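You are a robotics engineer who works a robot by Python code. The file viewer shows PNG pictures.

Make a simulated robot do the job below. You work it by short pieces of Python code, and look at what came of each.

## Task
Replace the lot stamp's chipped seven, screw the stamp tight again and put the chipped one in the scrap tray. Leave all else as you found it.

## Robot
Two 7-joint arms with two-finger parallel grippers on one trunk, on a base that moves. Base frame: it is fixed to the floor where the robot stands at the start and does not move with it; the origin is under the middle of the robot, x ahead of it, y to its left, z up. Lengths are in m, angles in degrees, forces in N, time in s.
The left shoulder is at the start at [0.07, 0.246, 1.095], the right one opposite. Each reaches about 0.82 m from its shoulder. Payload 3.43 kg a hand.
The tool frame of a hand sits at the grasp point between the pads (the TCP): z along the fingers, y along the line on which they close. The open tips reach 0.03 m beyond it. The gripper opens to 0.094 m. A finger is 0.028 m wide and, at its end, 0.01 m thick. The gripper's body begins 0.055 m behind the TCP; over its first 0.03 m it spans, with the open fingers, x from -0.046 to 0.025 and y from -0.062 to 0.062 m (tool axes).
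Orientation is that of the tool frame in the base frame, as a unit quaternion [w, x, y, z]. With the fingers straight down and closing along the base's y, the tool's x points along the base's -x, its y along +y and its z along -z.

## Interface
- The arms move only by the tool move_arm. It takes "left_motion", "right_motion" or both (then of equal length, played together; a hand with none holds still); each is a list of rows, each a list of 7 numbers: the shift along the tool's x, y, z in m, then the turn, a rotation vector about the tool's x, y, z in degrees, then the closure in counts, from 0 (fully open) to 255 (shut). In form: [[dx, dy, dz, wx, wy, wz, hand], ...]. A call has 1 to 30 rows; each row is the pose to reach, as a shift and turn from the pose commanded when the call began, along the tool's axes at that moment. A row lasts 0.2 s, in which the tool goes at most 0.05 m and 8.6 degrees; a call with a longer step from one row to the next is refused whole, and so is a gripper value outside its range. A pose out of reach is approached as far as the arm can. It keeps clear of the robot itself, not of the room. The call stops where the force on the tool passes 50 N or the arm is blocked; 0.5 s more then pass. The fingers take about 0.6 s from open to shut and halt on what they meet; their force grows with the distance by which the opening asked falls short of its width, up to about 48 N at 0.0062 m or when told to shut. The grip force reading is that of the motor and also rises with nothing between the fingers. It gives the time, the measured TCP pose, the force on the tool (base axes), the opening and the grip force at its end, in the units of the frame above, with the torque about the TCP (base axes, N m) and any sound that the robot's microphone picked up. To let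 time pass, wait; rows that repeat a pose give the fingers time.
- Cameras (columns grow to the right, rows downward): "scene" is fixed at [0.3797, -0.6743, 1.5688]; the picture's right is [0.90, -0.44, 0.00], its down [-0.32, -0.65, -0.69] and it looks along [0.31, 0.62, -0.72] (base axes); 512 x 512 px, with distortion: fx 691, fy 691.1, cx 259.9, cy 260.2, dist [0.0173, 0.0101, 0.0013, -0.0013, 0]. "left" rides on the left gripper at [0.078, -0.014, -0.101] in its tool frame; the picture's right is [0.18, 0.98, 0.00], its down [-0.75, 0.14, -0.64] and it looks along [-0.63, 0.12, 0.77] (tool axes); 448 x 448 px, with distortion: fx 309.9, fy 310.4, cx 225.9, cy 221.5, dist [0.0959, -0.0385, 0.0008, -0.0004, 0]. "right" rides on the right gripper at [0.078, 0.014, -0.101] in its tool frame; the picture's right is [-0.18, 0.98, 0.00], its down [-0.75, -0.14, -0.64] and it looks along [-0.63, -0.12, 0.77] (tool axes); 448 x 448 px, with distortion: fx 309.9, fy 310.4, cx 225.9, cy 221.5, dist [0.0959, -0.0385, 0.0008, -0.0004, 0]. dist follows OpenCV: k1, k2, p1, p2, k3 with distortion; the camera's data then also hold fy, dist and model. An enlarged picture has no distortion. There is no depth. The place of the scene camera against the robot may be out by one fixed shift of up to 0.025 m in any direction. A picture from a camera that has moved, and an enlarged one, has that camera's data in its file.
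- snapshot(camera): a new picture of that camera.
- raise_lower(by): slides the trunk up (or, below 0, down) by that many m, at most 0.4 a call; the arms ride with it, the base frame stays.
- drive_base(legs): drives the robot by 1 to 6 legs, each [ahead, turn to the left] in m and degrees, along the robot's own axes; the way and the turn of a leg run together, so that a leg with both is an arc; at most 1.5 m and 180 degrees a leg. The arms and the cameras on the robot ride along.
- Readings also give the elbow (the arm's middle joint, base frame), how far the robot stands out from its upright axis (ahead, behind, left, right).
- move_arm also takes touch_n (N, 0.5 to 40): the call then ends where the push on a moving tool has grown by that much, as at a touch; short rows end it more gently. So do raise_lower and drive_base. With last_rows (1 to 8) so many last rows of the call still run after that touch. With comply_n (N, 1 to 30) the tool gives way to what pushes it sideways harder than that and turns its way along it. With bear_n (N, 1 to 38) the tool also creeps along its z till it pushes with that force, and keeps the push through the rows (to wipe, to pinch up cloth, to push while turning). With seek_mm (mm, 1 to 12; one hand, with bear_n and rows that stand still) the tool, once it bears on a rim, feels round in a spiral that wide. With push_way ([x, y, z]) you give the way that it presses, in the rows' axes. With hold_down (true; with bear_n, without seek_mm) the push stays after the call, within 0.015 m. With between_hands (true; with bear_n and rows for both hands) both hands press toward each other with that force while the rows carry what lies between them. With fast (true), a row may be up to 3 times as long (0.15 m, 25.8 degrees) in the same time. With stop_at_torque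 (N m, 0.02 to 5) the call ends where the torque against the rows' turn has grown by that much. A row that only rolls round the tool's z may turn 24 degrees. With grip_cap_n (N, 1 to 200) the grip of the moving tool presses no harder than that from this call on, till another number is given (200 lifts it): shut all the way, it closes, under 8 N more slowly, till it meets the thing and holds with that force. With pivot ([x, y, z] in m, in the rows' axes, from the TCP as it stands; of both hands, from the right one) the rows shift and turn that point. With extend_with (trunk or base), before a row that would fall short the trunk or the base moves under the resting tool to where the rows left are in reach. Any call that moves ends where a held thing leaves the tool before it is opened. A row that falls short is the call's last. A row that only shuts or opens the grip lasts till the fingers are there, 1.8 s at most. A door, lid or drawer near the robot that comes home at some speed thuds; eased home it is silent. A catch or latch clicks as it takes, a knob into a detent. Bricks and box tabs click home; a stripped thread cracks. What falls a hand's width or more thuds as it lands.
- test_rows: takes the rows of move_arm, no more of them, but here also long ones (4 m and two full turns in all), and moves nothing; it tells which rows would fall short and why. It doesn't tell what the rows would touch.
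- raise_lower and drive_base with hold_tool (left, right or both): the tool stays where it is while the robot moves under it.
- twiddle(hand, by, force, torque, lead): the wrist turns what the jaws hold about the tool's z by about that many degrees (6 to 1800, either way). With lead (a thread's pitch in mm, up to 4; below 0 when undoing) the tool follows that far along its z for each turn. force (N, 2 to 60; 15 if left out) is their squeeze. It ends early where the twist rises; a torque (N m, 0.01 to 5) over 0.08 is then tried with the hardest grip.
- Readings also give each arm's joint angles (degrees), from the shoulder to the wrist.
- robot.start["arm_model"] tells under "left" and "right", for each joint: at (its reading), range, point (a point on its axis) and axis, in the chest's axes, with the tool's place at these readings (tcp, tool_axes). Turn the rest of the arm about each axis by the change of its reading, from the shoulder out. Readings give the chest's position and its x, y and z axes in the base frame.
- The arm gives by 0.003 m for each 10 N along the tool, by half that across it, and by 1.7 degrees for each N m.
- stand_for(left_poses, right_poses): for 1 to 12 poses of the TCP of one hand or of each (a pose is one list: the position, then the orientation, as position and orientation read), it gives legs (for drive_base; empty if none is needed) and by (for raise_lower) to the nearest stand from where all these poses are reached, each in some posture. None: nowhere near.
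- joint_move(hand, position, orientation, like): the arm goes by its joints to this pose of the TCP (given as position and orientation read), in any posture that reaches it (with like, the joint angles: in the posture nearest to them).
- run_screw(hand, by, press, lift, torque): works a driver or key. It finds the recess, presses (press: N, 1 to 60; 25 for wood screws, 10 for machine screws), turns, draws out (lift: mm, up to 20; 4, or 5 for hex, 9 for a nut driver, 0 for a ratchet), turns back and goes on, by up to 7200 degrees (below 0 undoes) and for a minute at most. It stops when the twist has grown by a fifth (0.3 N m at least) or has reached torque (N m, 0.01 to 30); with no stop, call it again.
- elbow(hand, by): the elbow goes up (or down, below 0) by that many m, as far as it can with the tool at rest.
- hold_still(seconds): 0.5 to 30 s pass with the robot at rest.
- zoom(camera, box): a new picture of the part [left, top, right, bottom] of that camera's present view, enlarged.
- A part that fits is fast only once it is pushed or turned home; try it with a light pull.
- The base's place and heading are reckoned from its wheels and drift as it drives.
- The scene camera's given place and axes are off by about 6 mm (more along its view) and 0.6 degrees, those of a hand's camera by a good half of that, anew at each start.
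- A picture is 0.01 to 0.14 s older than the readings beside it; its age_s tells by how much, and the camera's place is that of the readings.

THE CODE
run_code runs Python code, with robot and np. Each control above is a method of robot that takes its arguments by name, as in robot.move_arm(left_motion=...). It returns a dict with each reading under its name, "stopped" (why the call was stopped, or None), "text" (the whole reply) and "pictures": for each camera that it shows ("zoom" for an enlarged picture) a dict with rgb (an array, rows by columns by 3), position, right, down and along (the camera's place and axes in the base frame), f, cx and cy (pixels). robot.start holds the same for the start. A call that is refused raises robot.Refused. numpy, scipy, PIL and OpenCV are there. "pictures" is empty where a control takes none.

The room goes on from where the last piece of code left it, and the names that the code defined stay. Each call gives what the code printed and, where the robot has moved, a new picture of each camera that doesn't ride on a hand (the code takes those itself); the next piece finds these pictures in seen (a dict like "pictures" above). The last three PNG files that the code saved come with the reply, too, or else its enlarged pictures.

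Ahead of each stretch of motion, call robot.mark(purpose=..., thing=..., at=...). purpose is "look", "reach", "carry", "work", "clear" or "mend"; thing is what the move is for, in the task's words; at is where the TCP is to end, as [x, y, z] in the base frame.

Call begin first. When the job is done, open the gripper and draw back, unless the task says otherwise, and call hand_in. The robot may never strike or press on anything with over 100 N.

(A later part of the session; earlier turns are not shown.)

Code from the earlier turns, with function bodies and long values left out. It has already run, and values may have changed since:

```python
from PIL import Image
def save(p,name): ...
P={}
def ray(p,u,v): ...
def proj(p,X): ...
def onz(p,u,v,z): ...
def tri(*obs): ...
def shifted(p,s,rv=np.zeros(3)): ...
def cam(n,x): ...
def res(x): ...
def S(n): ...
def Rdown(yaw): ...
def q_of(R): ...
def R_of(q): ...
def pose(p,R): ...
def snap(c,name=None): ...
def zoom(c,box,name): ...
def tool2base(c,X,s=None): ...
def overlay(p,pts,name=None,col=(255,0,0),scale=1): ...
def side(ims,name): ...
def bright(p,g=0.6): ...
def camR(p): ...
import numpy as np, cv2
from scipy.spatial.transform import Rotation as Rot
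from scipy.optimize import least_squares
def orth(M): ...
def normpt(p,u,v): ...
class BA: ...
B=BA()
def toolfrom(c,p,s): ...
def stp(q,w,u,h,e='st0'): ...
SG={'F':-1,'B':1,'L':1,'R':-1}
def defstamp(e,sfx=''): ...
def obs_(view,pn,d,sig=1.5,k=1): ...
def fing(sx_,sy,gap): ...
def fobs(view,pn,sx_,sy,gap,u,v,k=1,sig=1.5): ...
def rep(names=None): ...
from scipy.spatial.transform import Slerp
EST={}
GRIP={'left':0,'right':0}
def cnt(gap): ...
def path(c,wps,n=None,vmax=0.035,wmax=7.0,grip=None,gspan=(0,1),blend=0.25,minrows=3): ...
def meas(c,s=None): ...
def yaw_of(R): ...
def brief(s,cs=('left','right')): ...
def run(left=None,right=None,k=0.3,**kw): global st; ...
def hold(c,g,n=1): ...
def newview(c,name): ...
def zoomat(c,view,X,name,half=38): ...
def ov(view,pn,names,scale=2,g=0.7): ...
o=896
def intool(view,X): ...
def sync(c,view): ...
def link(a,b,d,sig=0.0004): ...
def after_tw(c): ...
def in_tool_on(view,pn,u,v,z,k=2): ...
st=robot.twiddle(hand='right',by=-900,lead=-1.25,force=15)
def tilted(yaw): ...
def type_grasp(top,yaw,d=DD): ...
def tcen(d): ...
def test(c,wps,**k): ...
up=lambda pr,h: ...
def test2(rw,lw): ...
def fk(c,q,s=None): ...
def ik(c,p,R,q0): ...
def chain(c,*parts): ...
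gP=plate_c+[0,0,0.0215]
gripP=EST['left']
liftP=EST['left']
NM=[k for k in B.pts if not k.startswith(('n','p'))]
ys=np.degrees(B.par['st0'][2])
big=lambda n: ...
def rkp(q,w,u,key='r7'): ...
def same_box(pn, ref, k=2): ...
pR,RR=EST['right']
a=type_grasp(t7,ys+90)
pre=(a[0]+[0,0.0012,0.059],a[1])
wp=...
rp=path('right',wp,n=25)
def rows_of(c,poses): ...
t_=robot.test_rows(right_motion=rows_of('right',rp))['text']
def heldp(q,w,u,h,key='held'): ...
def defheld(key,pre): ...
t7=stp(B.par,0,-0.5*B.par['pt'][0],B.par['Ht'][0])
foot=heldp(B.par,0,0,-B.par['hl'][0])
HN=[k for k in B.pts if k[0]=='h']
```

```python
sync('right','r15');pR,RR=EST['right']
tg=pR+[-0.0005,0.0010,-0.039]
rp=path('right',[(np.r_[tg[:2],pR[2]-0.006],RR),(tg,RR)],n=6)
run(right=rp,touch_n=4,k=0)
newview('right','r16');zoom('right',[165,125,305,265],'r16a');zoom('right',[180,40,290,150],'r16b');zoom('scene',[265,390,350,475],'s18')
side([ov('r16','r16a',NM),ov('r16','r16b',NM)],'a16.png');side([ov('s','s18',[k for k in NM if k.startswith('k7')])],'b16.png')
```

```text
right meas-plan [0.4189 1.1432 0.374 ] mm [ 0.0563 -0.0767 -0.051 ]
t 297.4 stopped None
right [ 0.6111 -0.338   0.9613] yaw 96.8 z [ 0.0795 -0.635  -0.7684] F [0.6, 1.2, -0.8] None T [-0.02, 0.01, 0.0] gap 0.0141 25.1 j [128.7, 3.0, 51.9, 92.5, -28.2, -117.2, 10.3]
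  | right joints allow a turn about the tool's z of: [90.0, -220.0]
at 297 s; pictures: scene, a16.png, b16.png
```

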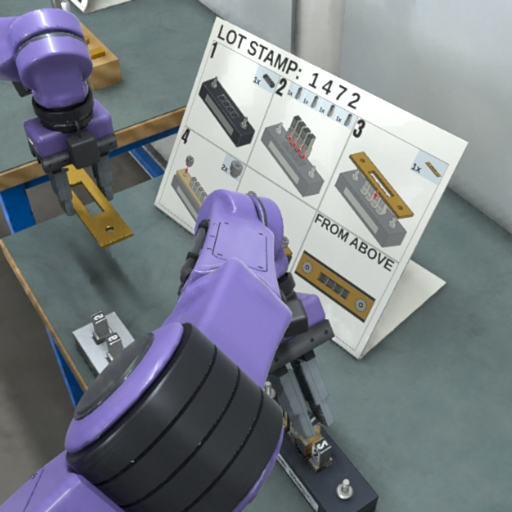

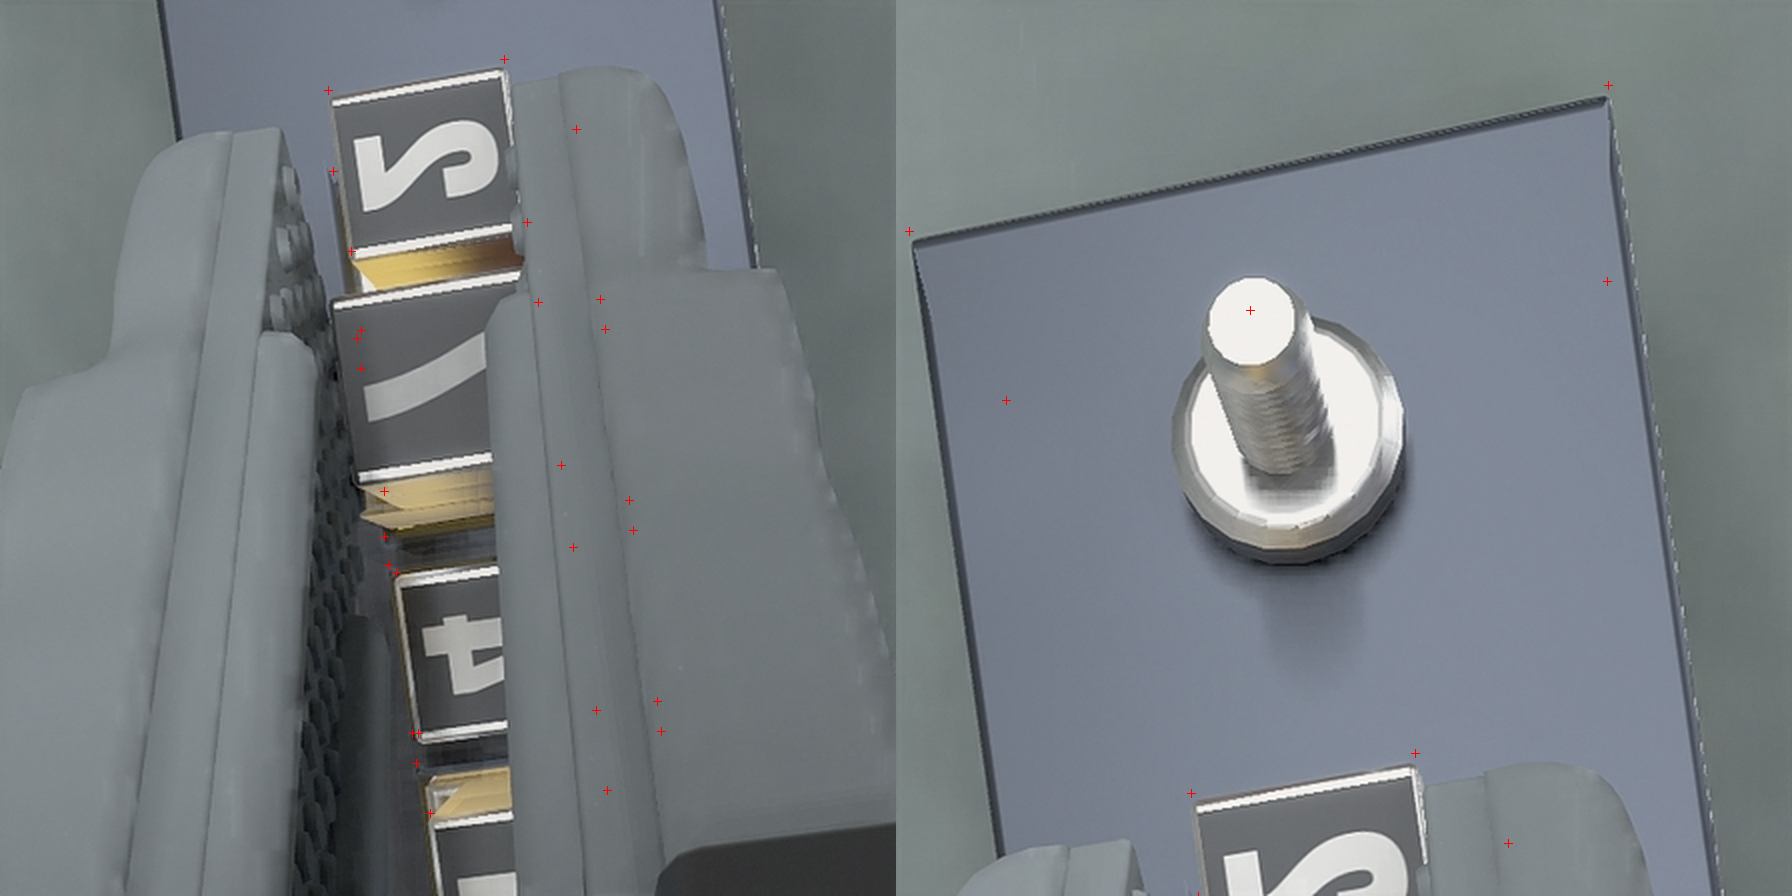

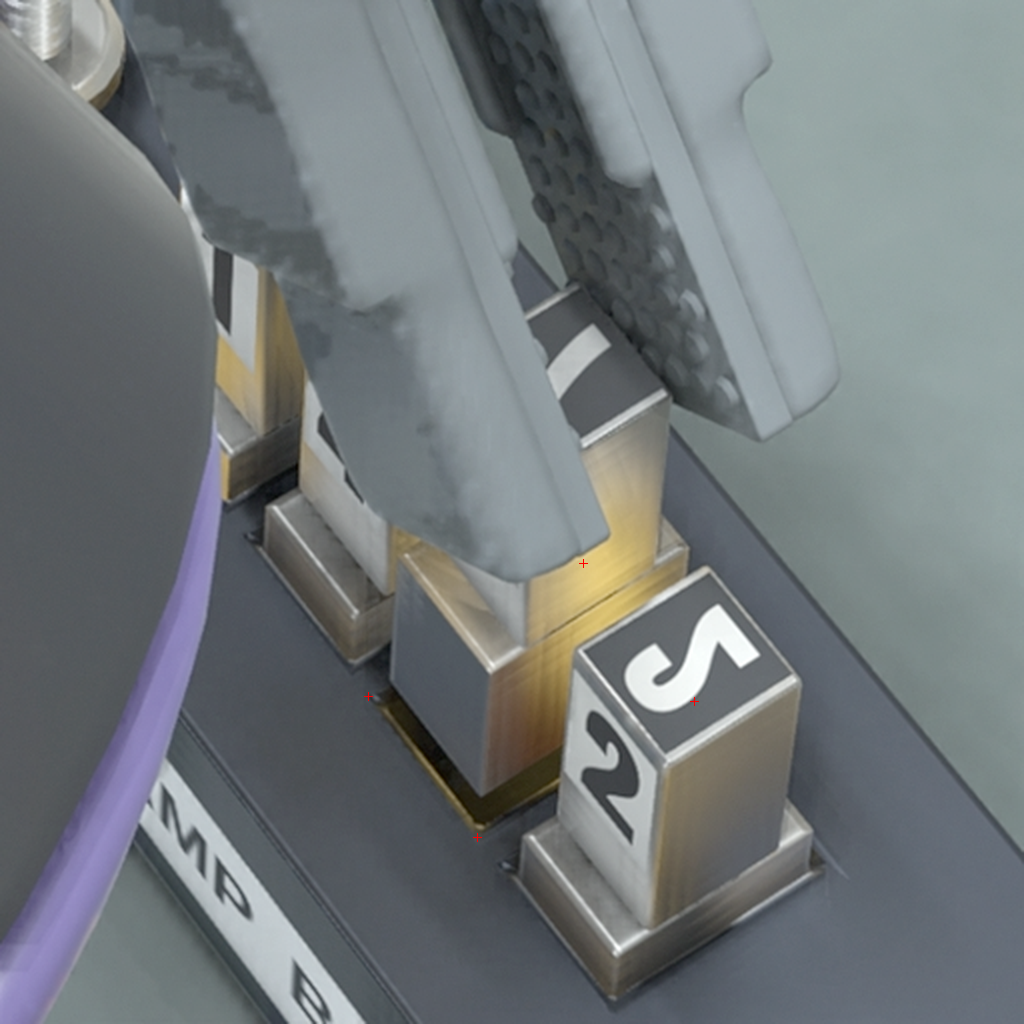

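```python
pR,RR=EST['right'];z0=pR[2]
run(right=[(pR-[0,0,d_],RR,255) for d_ in (0.003,0.006,0.009,0.012,0.015,0.017,0.018,0.019,0.020,0.021,0.022)],touch_n=5,k=0)
print('down',z0-st['right_position'][2])
newview('right','r17');zoom('right',[165,125,305,265],'r17a');zoom('scene',[265,390,350,475],'s19')
side([same_box('r17a','r9a'),ov('s','s19',[k for k in B.pts if k.startswith(('t7','sh7'))]).resize((896,896))],'a17.png')
```

```text
right meas-plan [1.6189 0.0432 2.574 ] mm [-0.5275  0.2979 -0.1207]
t 300.3 stopped stopped in row 11 (right hand): the force on the tool changed by as much as was asked; the commanded pose now lies on the row's line, as far along as the tool got
right [ 0.6123 -0.3391  0.9415] yaw 96.7 z [ 0.0737 -0.6429 -0.7624] F [-0.2, -1.1, 0.8] None T [-0.1, 0.0, 0.02] gap 0.0141 25.6 j [126.0, 2.3, 51.5, 92.1, -30.1, -116.4, 11.2]
  | right joints allow a turn about the tool's z of: [90.0, -220.0]
  | stopped in row 11 (right hand): the force on the tool changed by as much as was asked; the commanded pose now lies on the row's line, as far along as the tool got
down 0.019426027367865473
at 300 s; pictures: scene, a17.png
```

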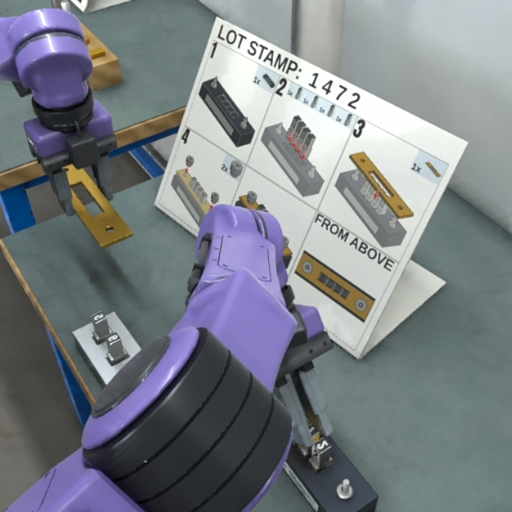

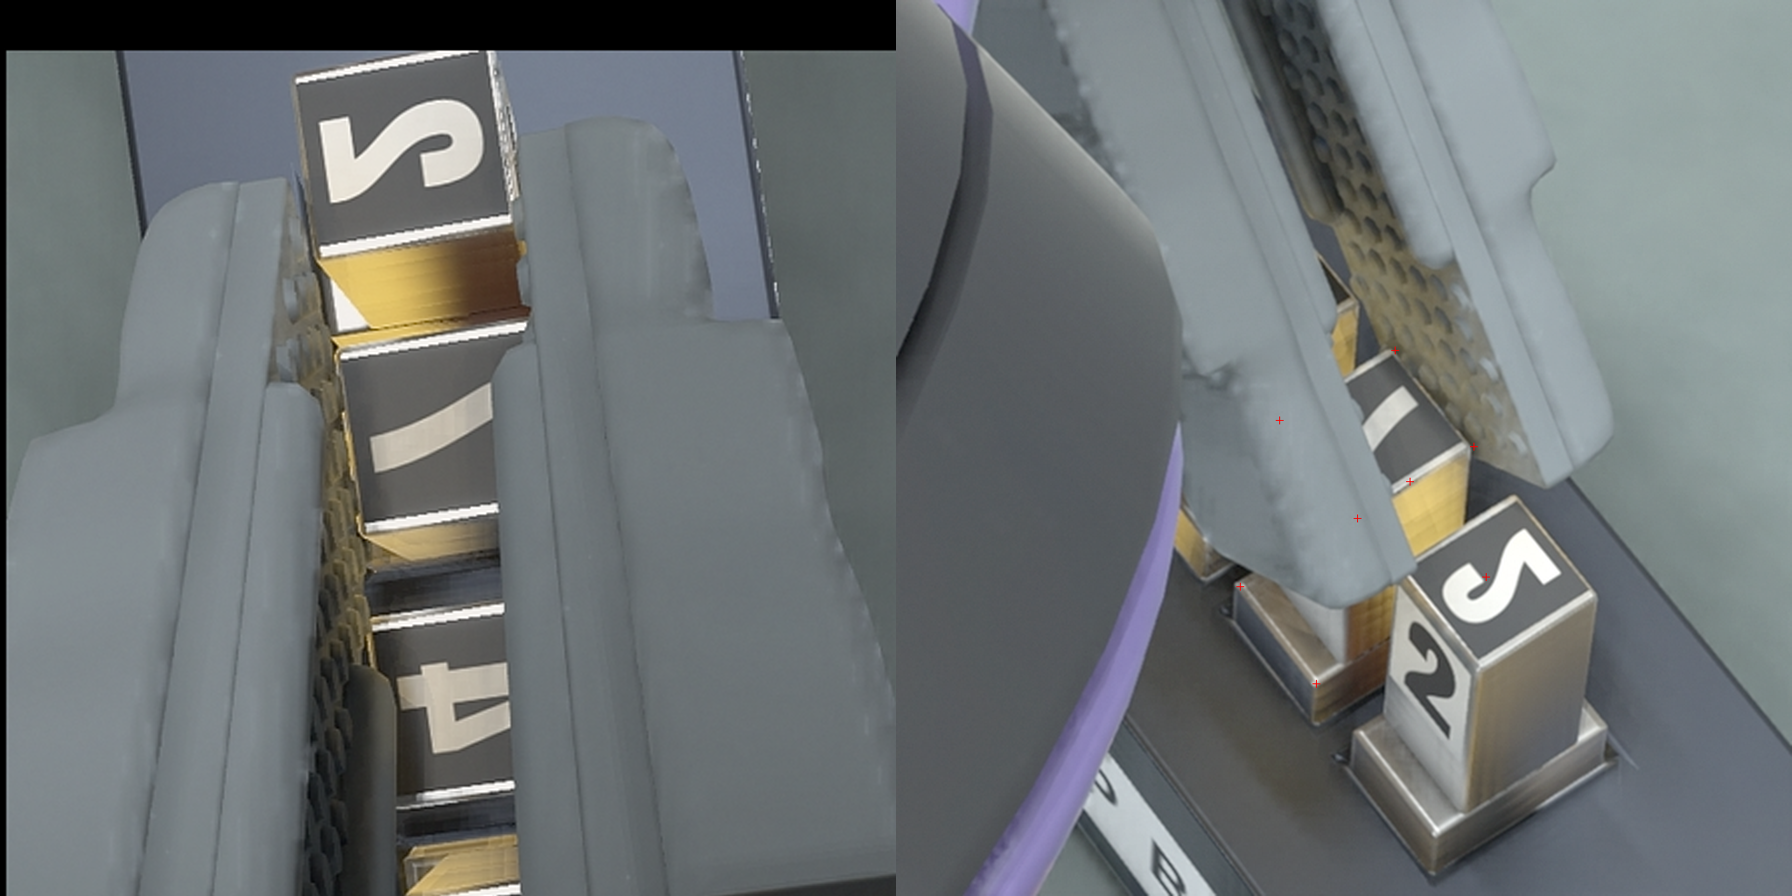

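```python
pR,RR=EST['right'];nb=B.par['nutRb'].copy();RNb=Rdown(214.9)
robot.mark(purpose='clear',thing='new seven seated in the stamp',at=list(pR+[0,0,0.03]))
rp=[(pR,RR,cnt(0.02)),(pR,RR,cnt(0.028))];GRIP['right']=cnt(0.028)
rp+=path('right',[(pR+[0,0,0.03],RR)],n=3)
run(right=rp)
newview('right','r18');zoom('right',[165,125,305,265],'r18a')
pR,RR=EST['right'];sl=Slerp([0,1],Rot.concatenate([RR,RNb]))
robot.mark(purpose='carry',thing='clamp plate back onto the stamp',at=list(gripP[0]))
rp=path('right',[(np.array([0.61,-0.42,0.98]),sl(0.3)),(np.array([nb[0],nb[1]+0.005,0.965]),sl(0.75)),(nb+[0,0,0.042],RNb)],n=19,grip=cnt(0.038))
RL=liftP[1]
lp=hold('left',255,4)+path('left',[(np.array([0.55,-0.14,0.995]),RL),(np.array([0.607,-0.325,0.978]),RL),(liftP[0],RL)],n=15)
t_=robot.test_rows(left_motion=rows_of('left',lp),right_motion=rows_of('right',rp))['text'];print(t_)
side([big('r18a')],'a18.png')
```

```text
right meas-plan [-1.1 -0.7  1.6] mm [ 0.4941 -0.1514 -0.0154]
t 302.2 stopped None
right [ 0.6112 -0.3398  0.9731] yaw 96.7 z [ 0.0756 -0.6364 -0.7677] F [-0.6, 0.3, -0.2] None T [0.02, 0.01, 0.03] gap 0.0286 0.1 j [130.2, 3.1, 52.0, 92.3, -26.5, -118.3, 9.7]
  | right joints allow a turn about the tool's z of: [90.0, -220.0]
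every row is in reach
at 302 s; pictures: scene, a18.png
```

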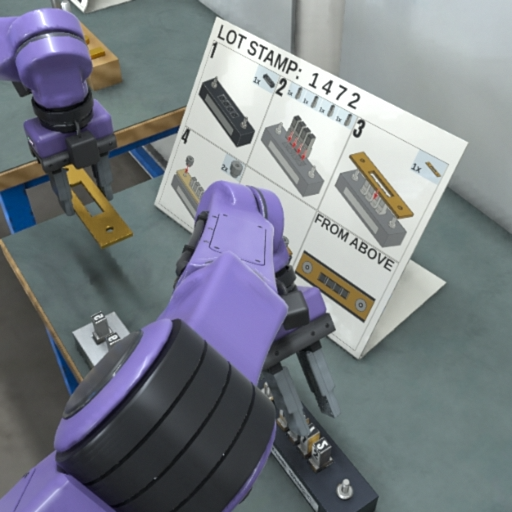

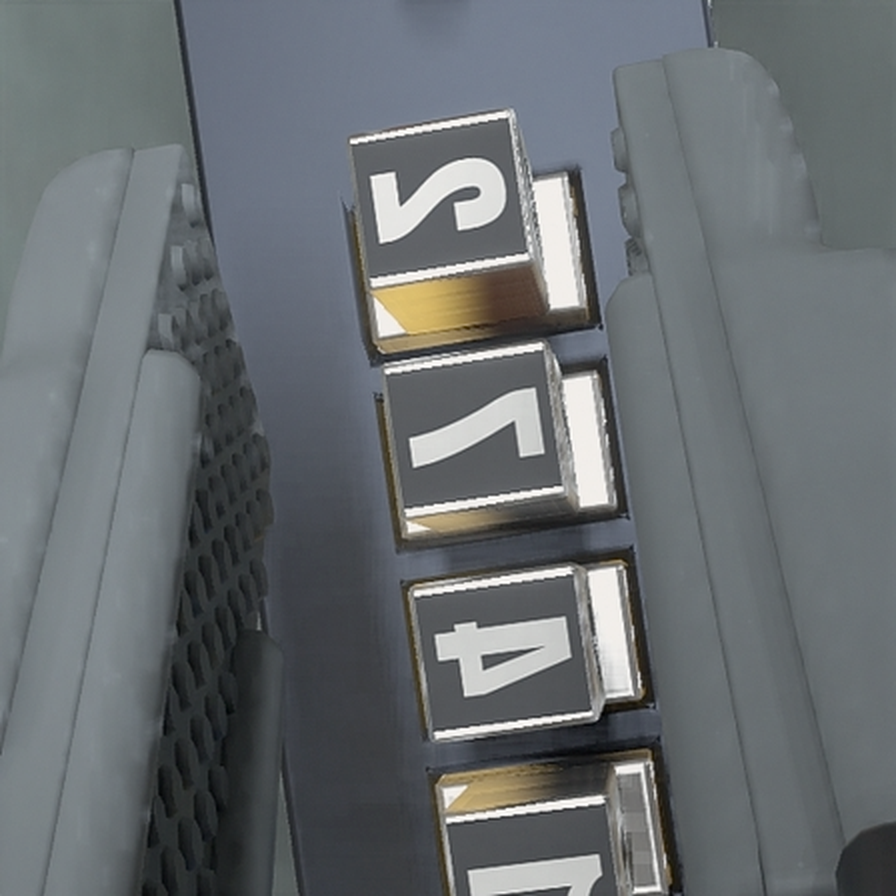

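```python
run(left=lp,right=rp)
newview('left','l19');zoom('left',[200,0,320,120],'l19a');zoom('left',[165,170,285,290],'l19b');zoom('scene',[225,352,385,512],'s20');zoom('left',[185,85,305,205],'l19c')
newview('right','r19');zoomat('right','r19',nb+[0,0,0.005],'r19a',half=60)
side([big('l12b'),big('l19b')],'a19.png');side([big('s12'),big('s20')],'b19.png');side([big('l19c'),overlay(bright(B.pic('r19',P['r19a'])),[nb],scale=2)],'c19.png')
```

```text
left meas-plan [ 1.2931 -2.1771 -2.0558] mm [0.0273 0.4966 0.1462]
right meas-plan [ 0.1141 -1.6891  0.1319] mm [ 0.3965 -0.1155  0.1224]
t 306.7 stopped None
left [ 0.6125 -0.3425  0.9518] yaw -83.0 z [-0.01    0.0008 -1.    ] F [0.4, 0.3, -4.1] None T [-0.01, -0.03, -0.01] gap 0.0437 29.0 j [108.2, -1.8, 78.2, 72.4, 79.9, 101.7, 137.5]
right [ 0.6057 -0.5235  0.9127] yaw -145.0 z [ 0.002   0.0069 -1.    ] F [-0.4, -0.4, -0.3] None T [0.0, 0.01, 0.02] gap 0.0374 0.0 j [102.4, 64.8, 79.2, 110.5, -50.6, -107.0, -136.7]
  | left joints allow a turn about the tool's z of: [310.0, -30.0]
  | right joints allow a turn about the tool's z of: [360.0, -40.0]
at 307 s; pictures: scene, a19.png, b19.png, c19.png
```

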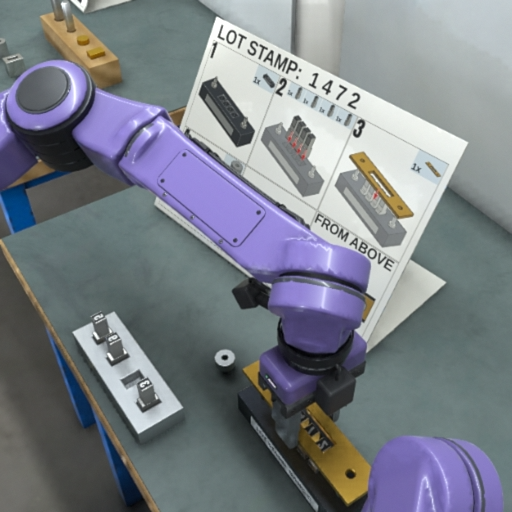

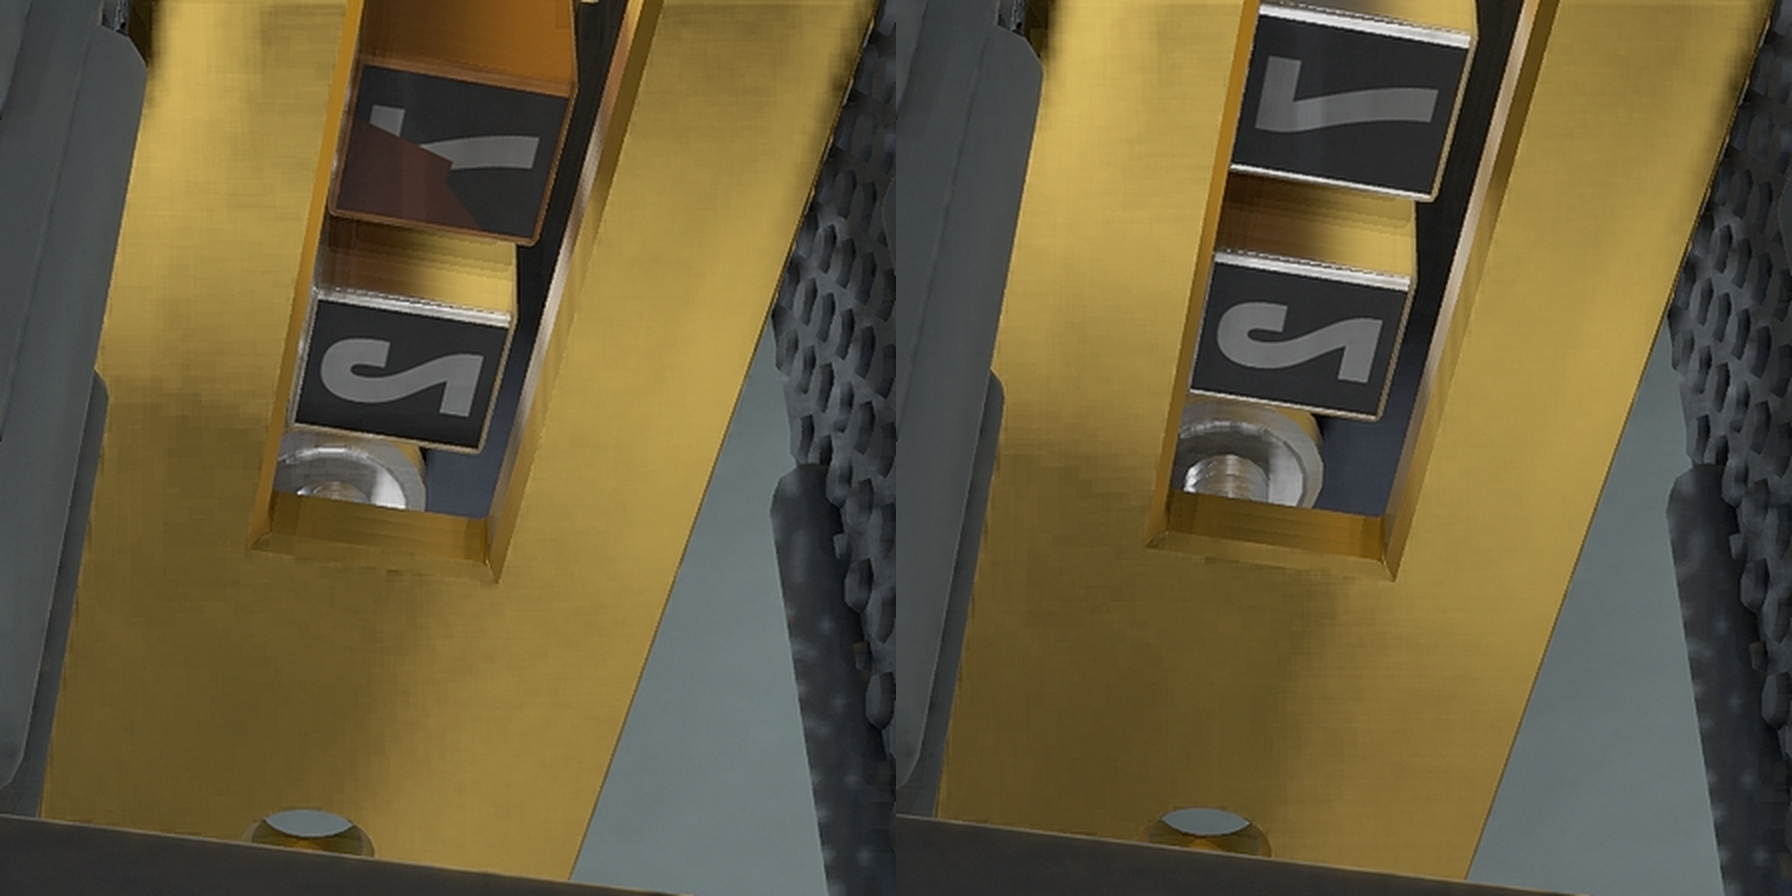

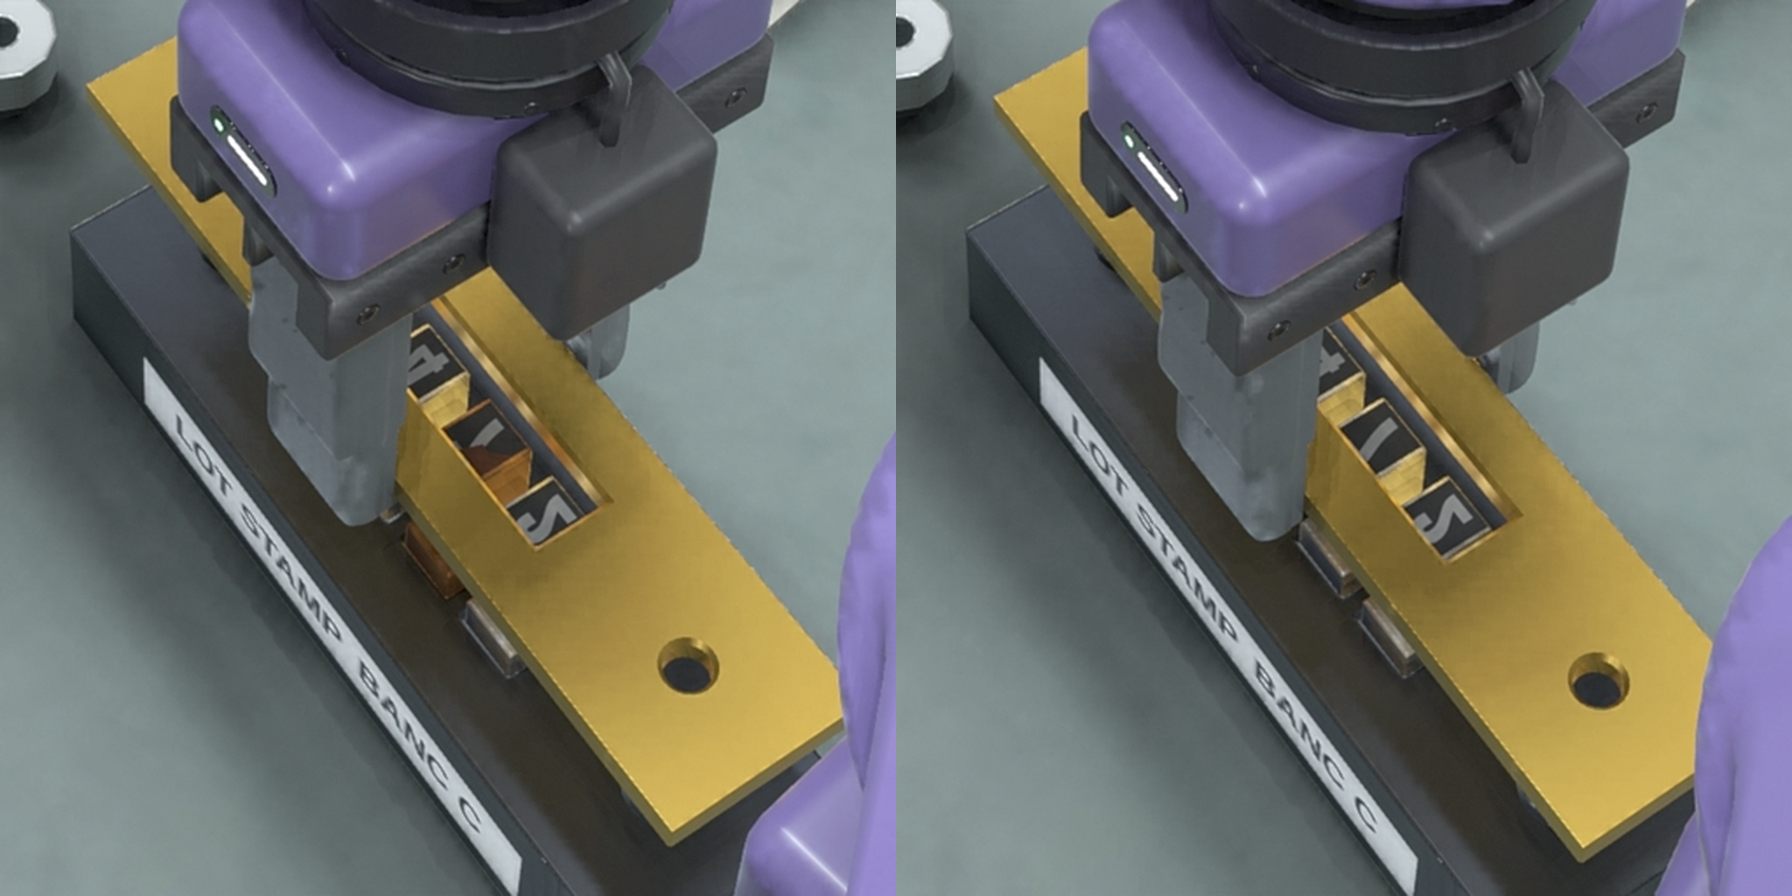

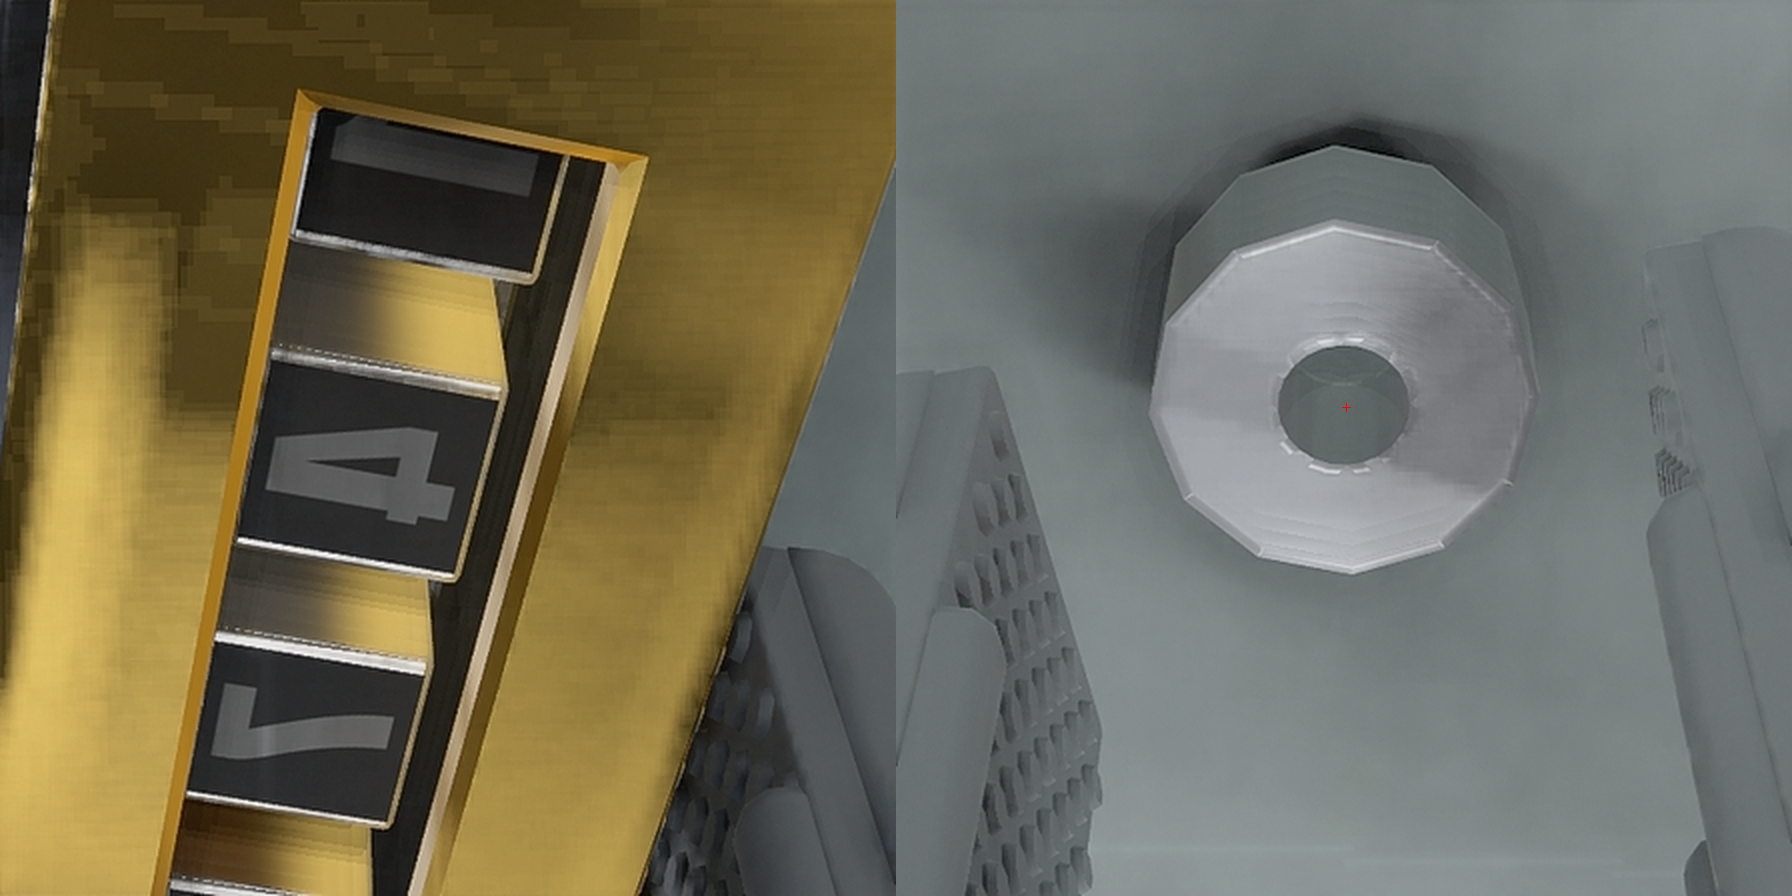

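```python
p12,R12=B.toolpose('l12',B.par);cam12=B.pic('l12',P['l12b']);sc=B.pic('s',P['s12'])
lift=0.036
Xp=[B.point('pFL',B.par)+[0,0,lift],stp(B.par,0,-B.par['Ln'][0],B.par['Hp'][0]+lift),stp(B.par,0.009,-0.038,B.par['Hp'][0]+lift)]
dS=np.array([[10,13],[15,15],[15,15]])/1.75
Xh=[B.point(k,B.par) for k in('t2BL','t2BR','t7BR')];dH=np.array([[3,-37],[7,-34],[4,-43]])/2
def f(x):
    Q=Rot.from_rotvec(x[3:]);out=[]
    for X,d_ in zip(Xp,dS): out+=list((proj(sc,p12+x[:3]+Q.apply(X-p12))[0]-proj(sc,X)[0]-d_)/0.7)
    c=dict(cam12);c['position']=p12+x[:3]+Q.apply(cam12['position']-p12)
    for k in('right','down','along'):c[k]=Q.apply(cam12[k])
    for X,d_ in zip(Xh,dH): out+=list((proj(c,X)[0]-proj(cam12,X)[0]-d_)/0.7)
    return np.r_[out,(x[3:]-np.radians([-0.02,0.32,0]))/0.002,(x[:3]-[0.0015,-0.0017,-0.0008])/0.0015]
r=least_squares(f,np.zeros(6),x_scale=0.001);print(r.x[:3]*1000,np.degrees(r.x[3:]),r.fun.round(1));dP=r.x
print('l12 vs ideal',p12-(gP+[0,0,lift]))
# where were the types in l12 against the model?
for k,uv in (('t2BL',(513,318)),('t2BR',(478,454)),('t7BR',(535,246)),('t7FR',(329,213))): print(k,proj(cam12,B.point(k,B.par))[0]*2+.5,uv)
obs_('r19','r19a',dict(nutRb=(1344-o,404)),k=2)
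print('nut in tool',[in_tool_on('r19','r19a',1344-o,404,z) for z in (0.041,0.042,0.043)])
```

```text
[ 1.0104 -3.6254 -0.2944] [-0.0378  0.301   0.0479] [ 1.3 -0.5  0.2  0.3 -0.5 -0.3  1.4 -1.1 -2.2 -0.4  1.   1.7 -0.2 -0.2
  0.4 -0.3 -1.3  0.3]
l12 vs ideal [-0.0001 -0.0001 -0.0004]
t2BL [518.1787 309.2468] (513, 318)
t2BR [482.3966 445.3538] (478, 454)
t7BR [537.5457 237.0174] (535, 246)
t7FR [332.6415 205.3685] (329, 213)
nut in tool [array([ 0.0014, -0.0002,  0.041 ]), array([ 0.0009, -0.0003,  0.042 ]), array([ 0.0004, -0.0004,  0.043 ])]
at 307 s; pictures: none, as the robot has not moved
```

```python
pL,RL=EST['left'];Rn=Rot.from_rotvec(-dP[3:])*RL
c0=pL-dP[:3]
lp=[(pL-dP[:3]*0.6,Rn,255),(c0-[0,0,0.001],Rn,255)]+[(c0-[0,0,d_],Rn,255) for d_ in (0.004,0.008,0.012,0.016,0.020,0.024,0.028,0.032,0.034,0.035,0.036,0.037,0.038)]
run(left=lp,touch_n=6,k=0)
newview('left','l20');zoom('left',[200,0,320,120],'l20a');zoom('left',[165,170,285,290],'l20b');zoom('scene',[225,352,385,512],'s21')
side([Image.fromarray(bright(P[n])['rgb']) for n in('l11a','l20a','l11b','l20b')],'a20.png');side([ov('s','s21',['pFL','pFR','pBR','pBL','studL','studR'])],'b20.png')
```

```text
left meas-plan [ 1.3156 -1.3493 19.3665] mm [-0.0949  0.5629  0.1504]
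t 309.1 stopped stopped in row 9 (left hand): the force on the tool changed by as much as was asked; the commanded pose now lies on the row's line, as far along as the tool got
left [ 0.6119 -0.3387  0.9349] yaw -83.0 z [-0.0085 -0.0005 -1.    ] F [0.6, -0.7, -3.1] None T [-0.02, 0.01, 0.02] gap 0.0437 28.5 j [106.5, -0.5, 77.6, 74.5, 79.0, 99.7, 139.2]
  | left joints allow a turn about the tool's z of: [310.0, -30.0]
  | stopped in row 9 (left hand): the force on the tool changed by as much as was asked; the commanded pose now lies on the row's line, as far along as the tool got
at 309 s; pictures: scene, a20.png, b20.png
```

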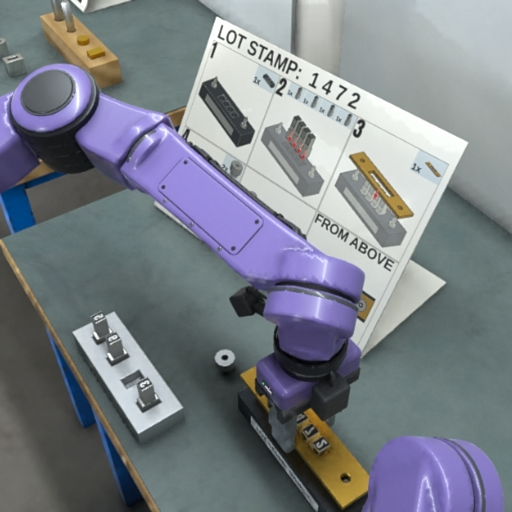

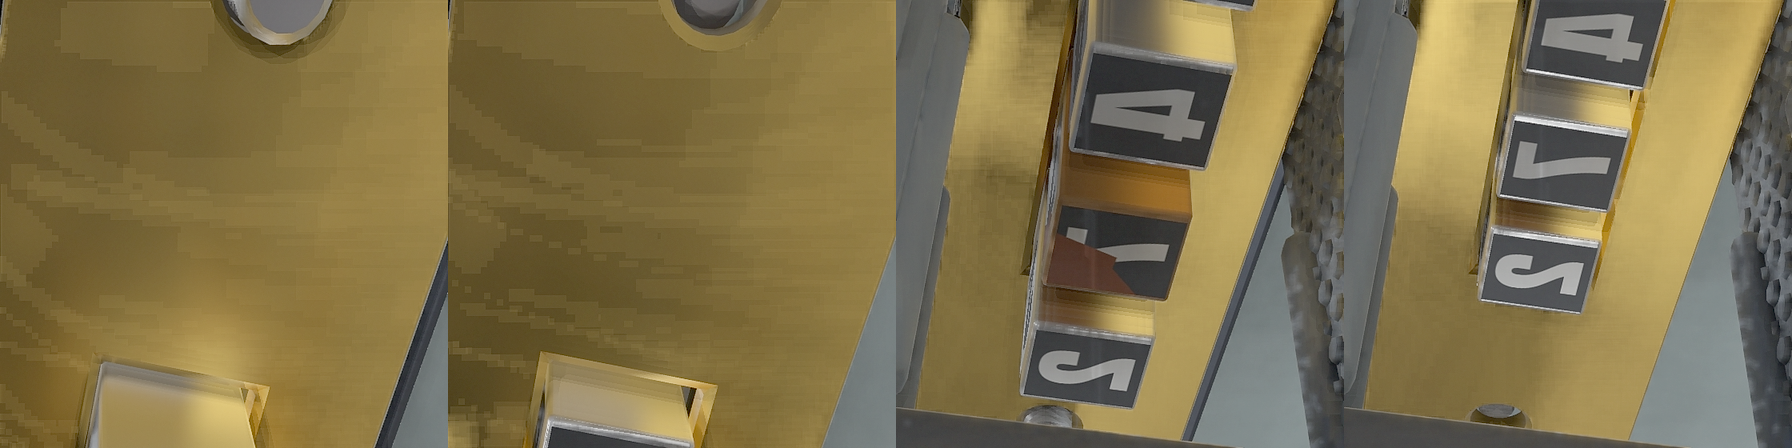

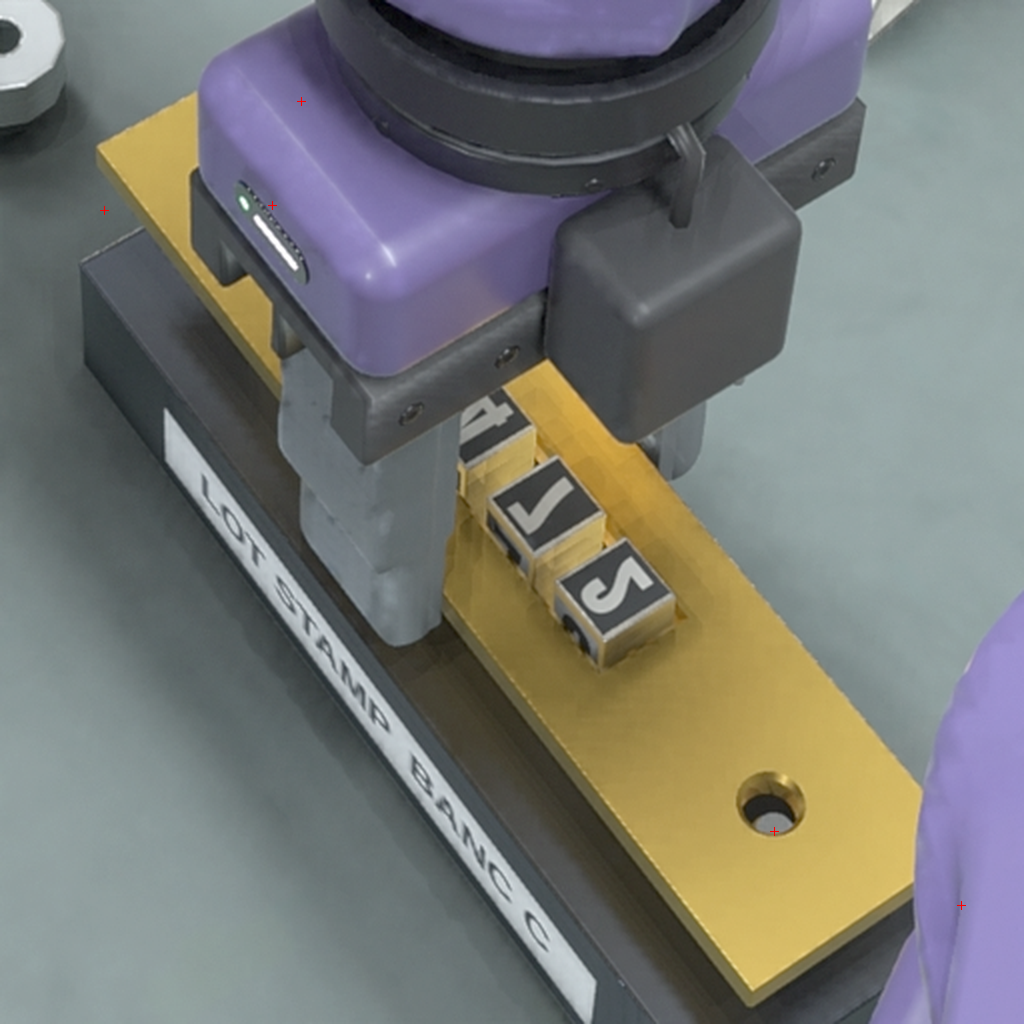

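```python
side([big('l11b'),big('l20b')],'a21.png')
zoom('scene',[320,450,372,502],'s22');zoom('left',[235,0,315,80],'l20c')
hp=B.par['Hp'][0]
side([overlay(B.pic('s',P['s22']),[B.point('studR',B.par)]+[stp(B.par,0,-B.par['Ln'][0],hp+d_) for d_ in (0.015,0.017,0.019)],scale=2),big('l20c')],'b21.png')
```

```text
at 309 s; pictures: a21.png, b21.png
```

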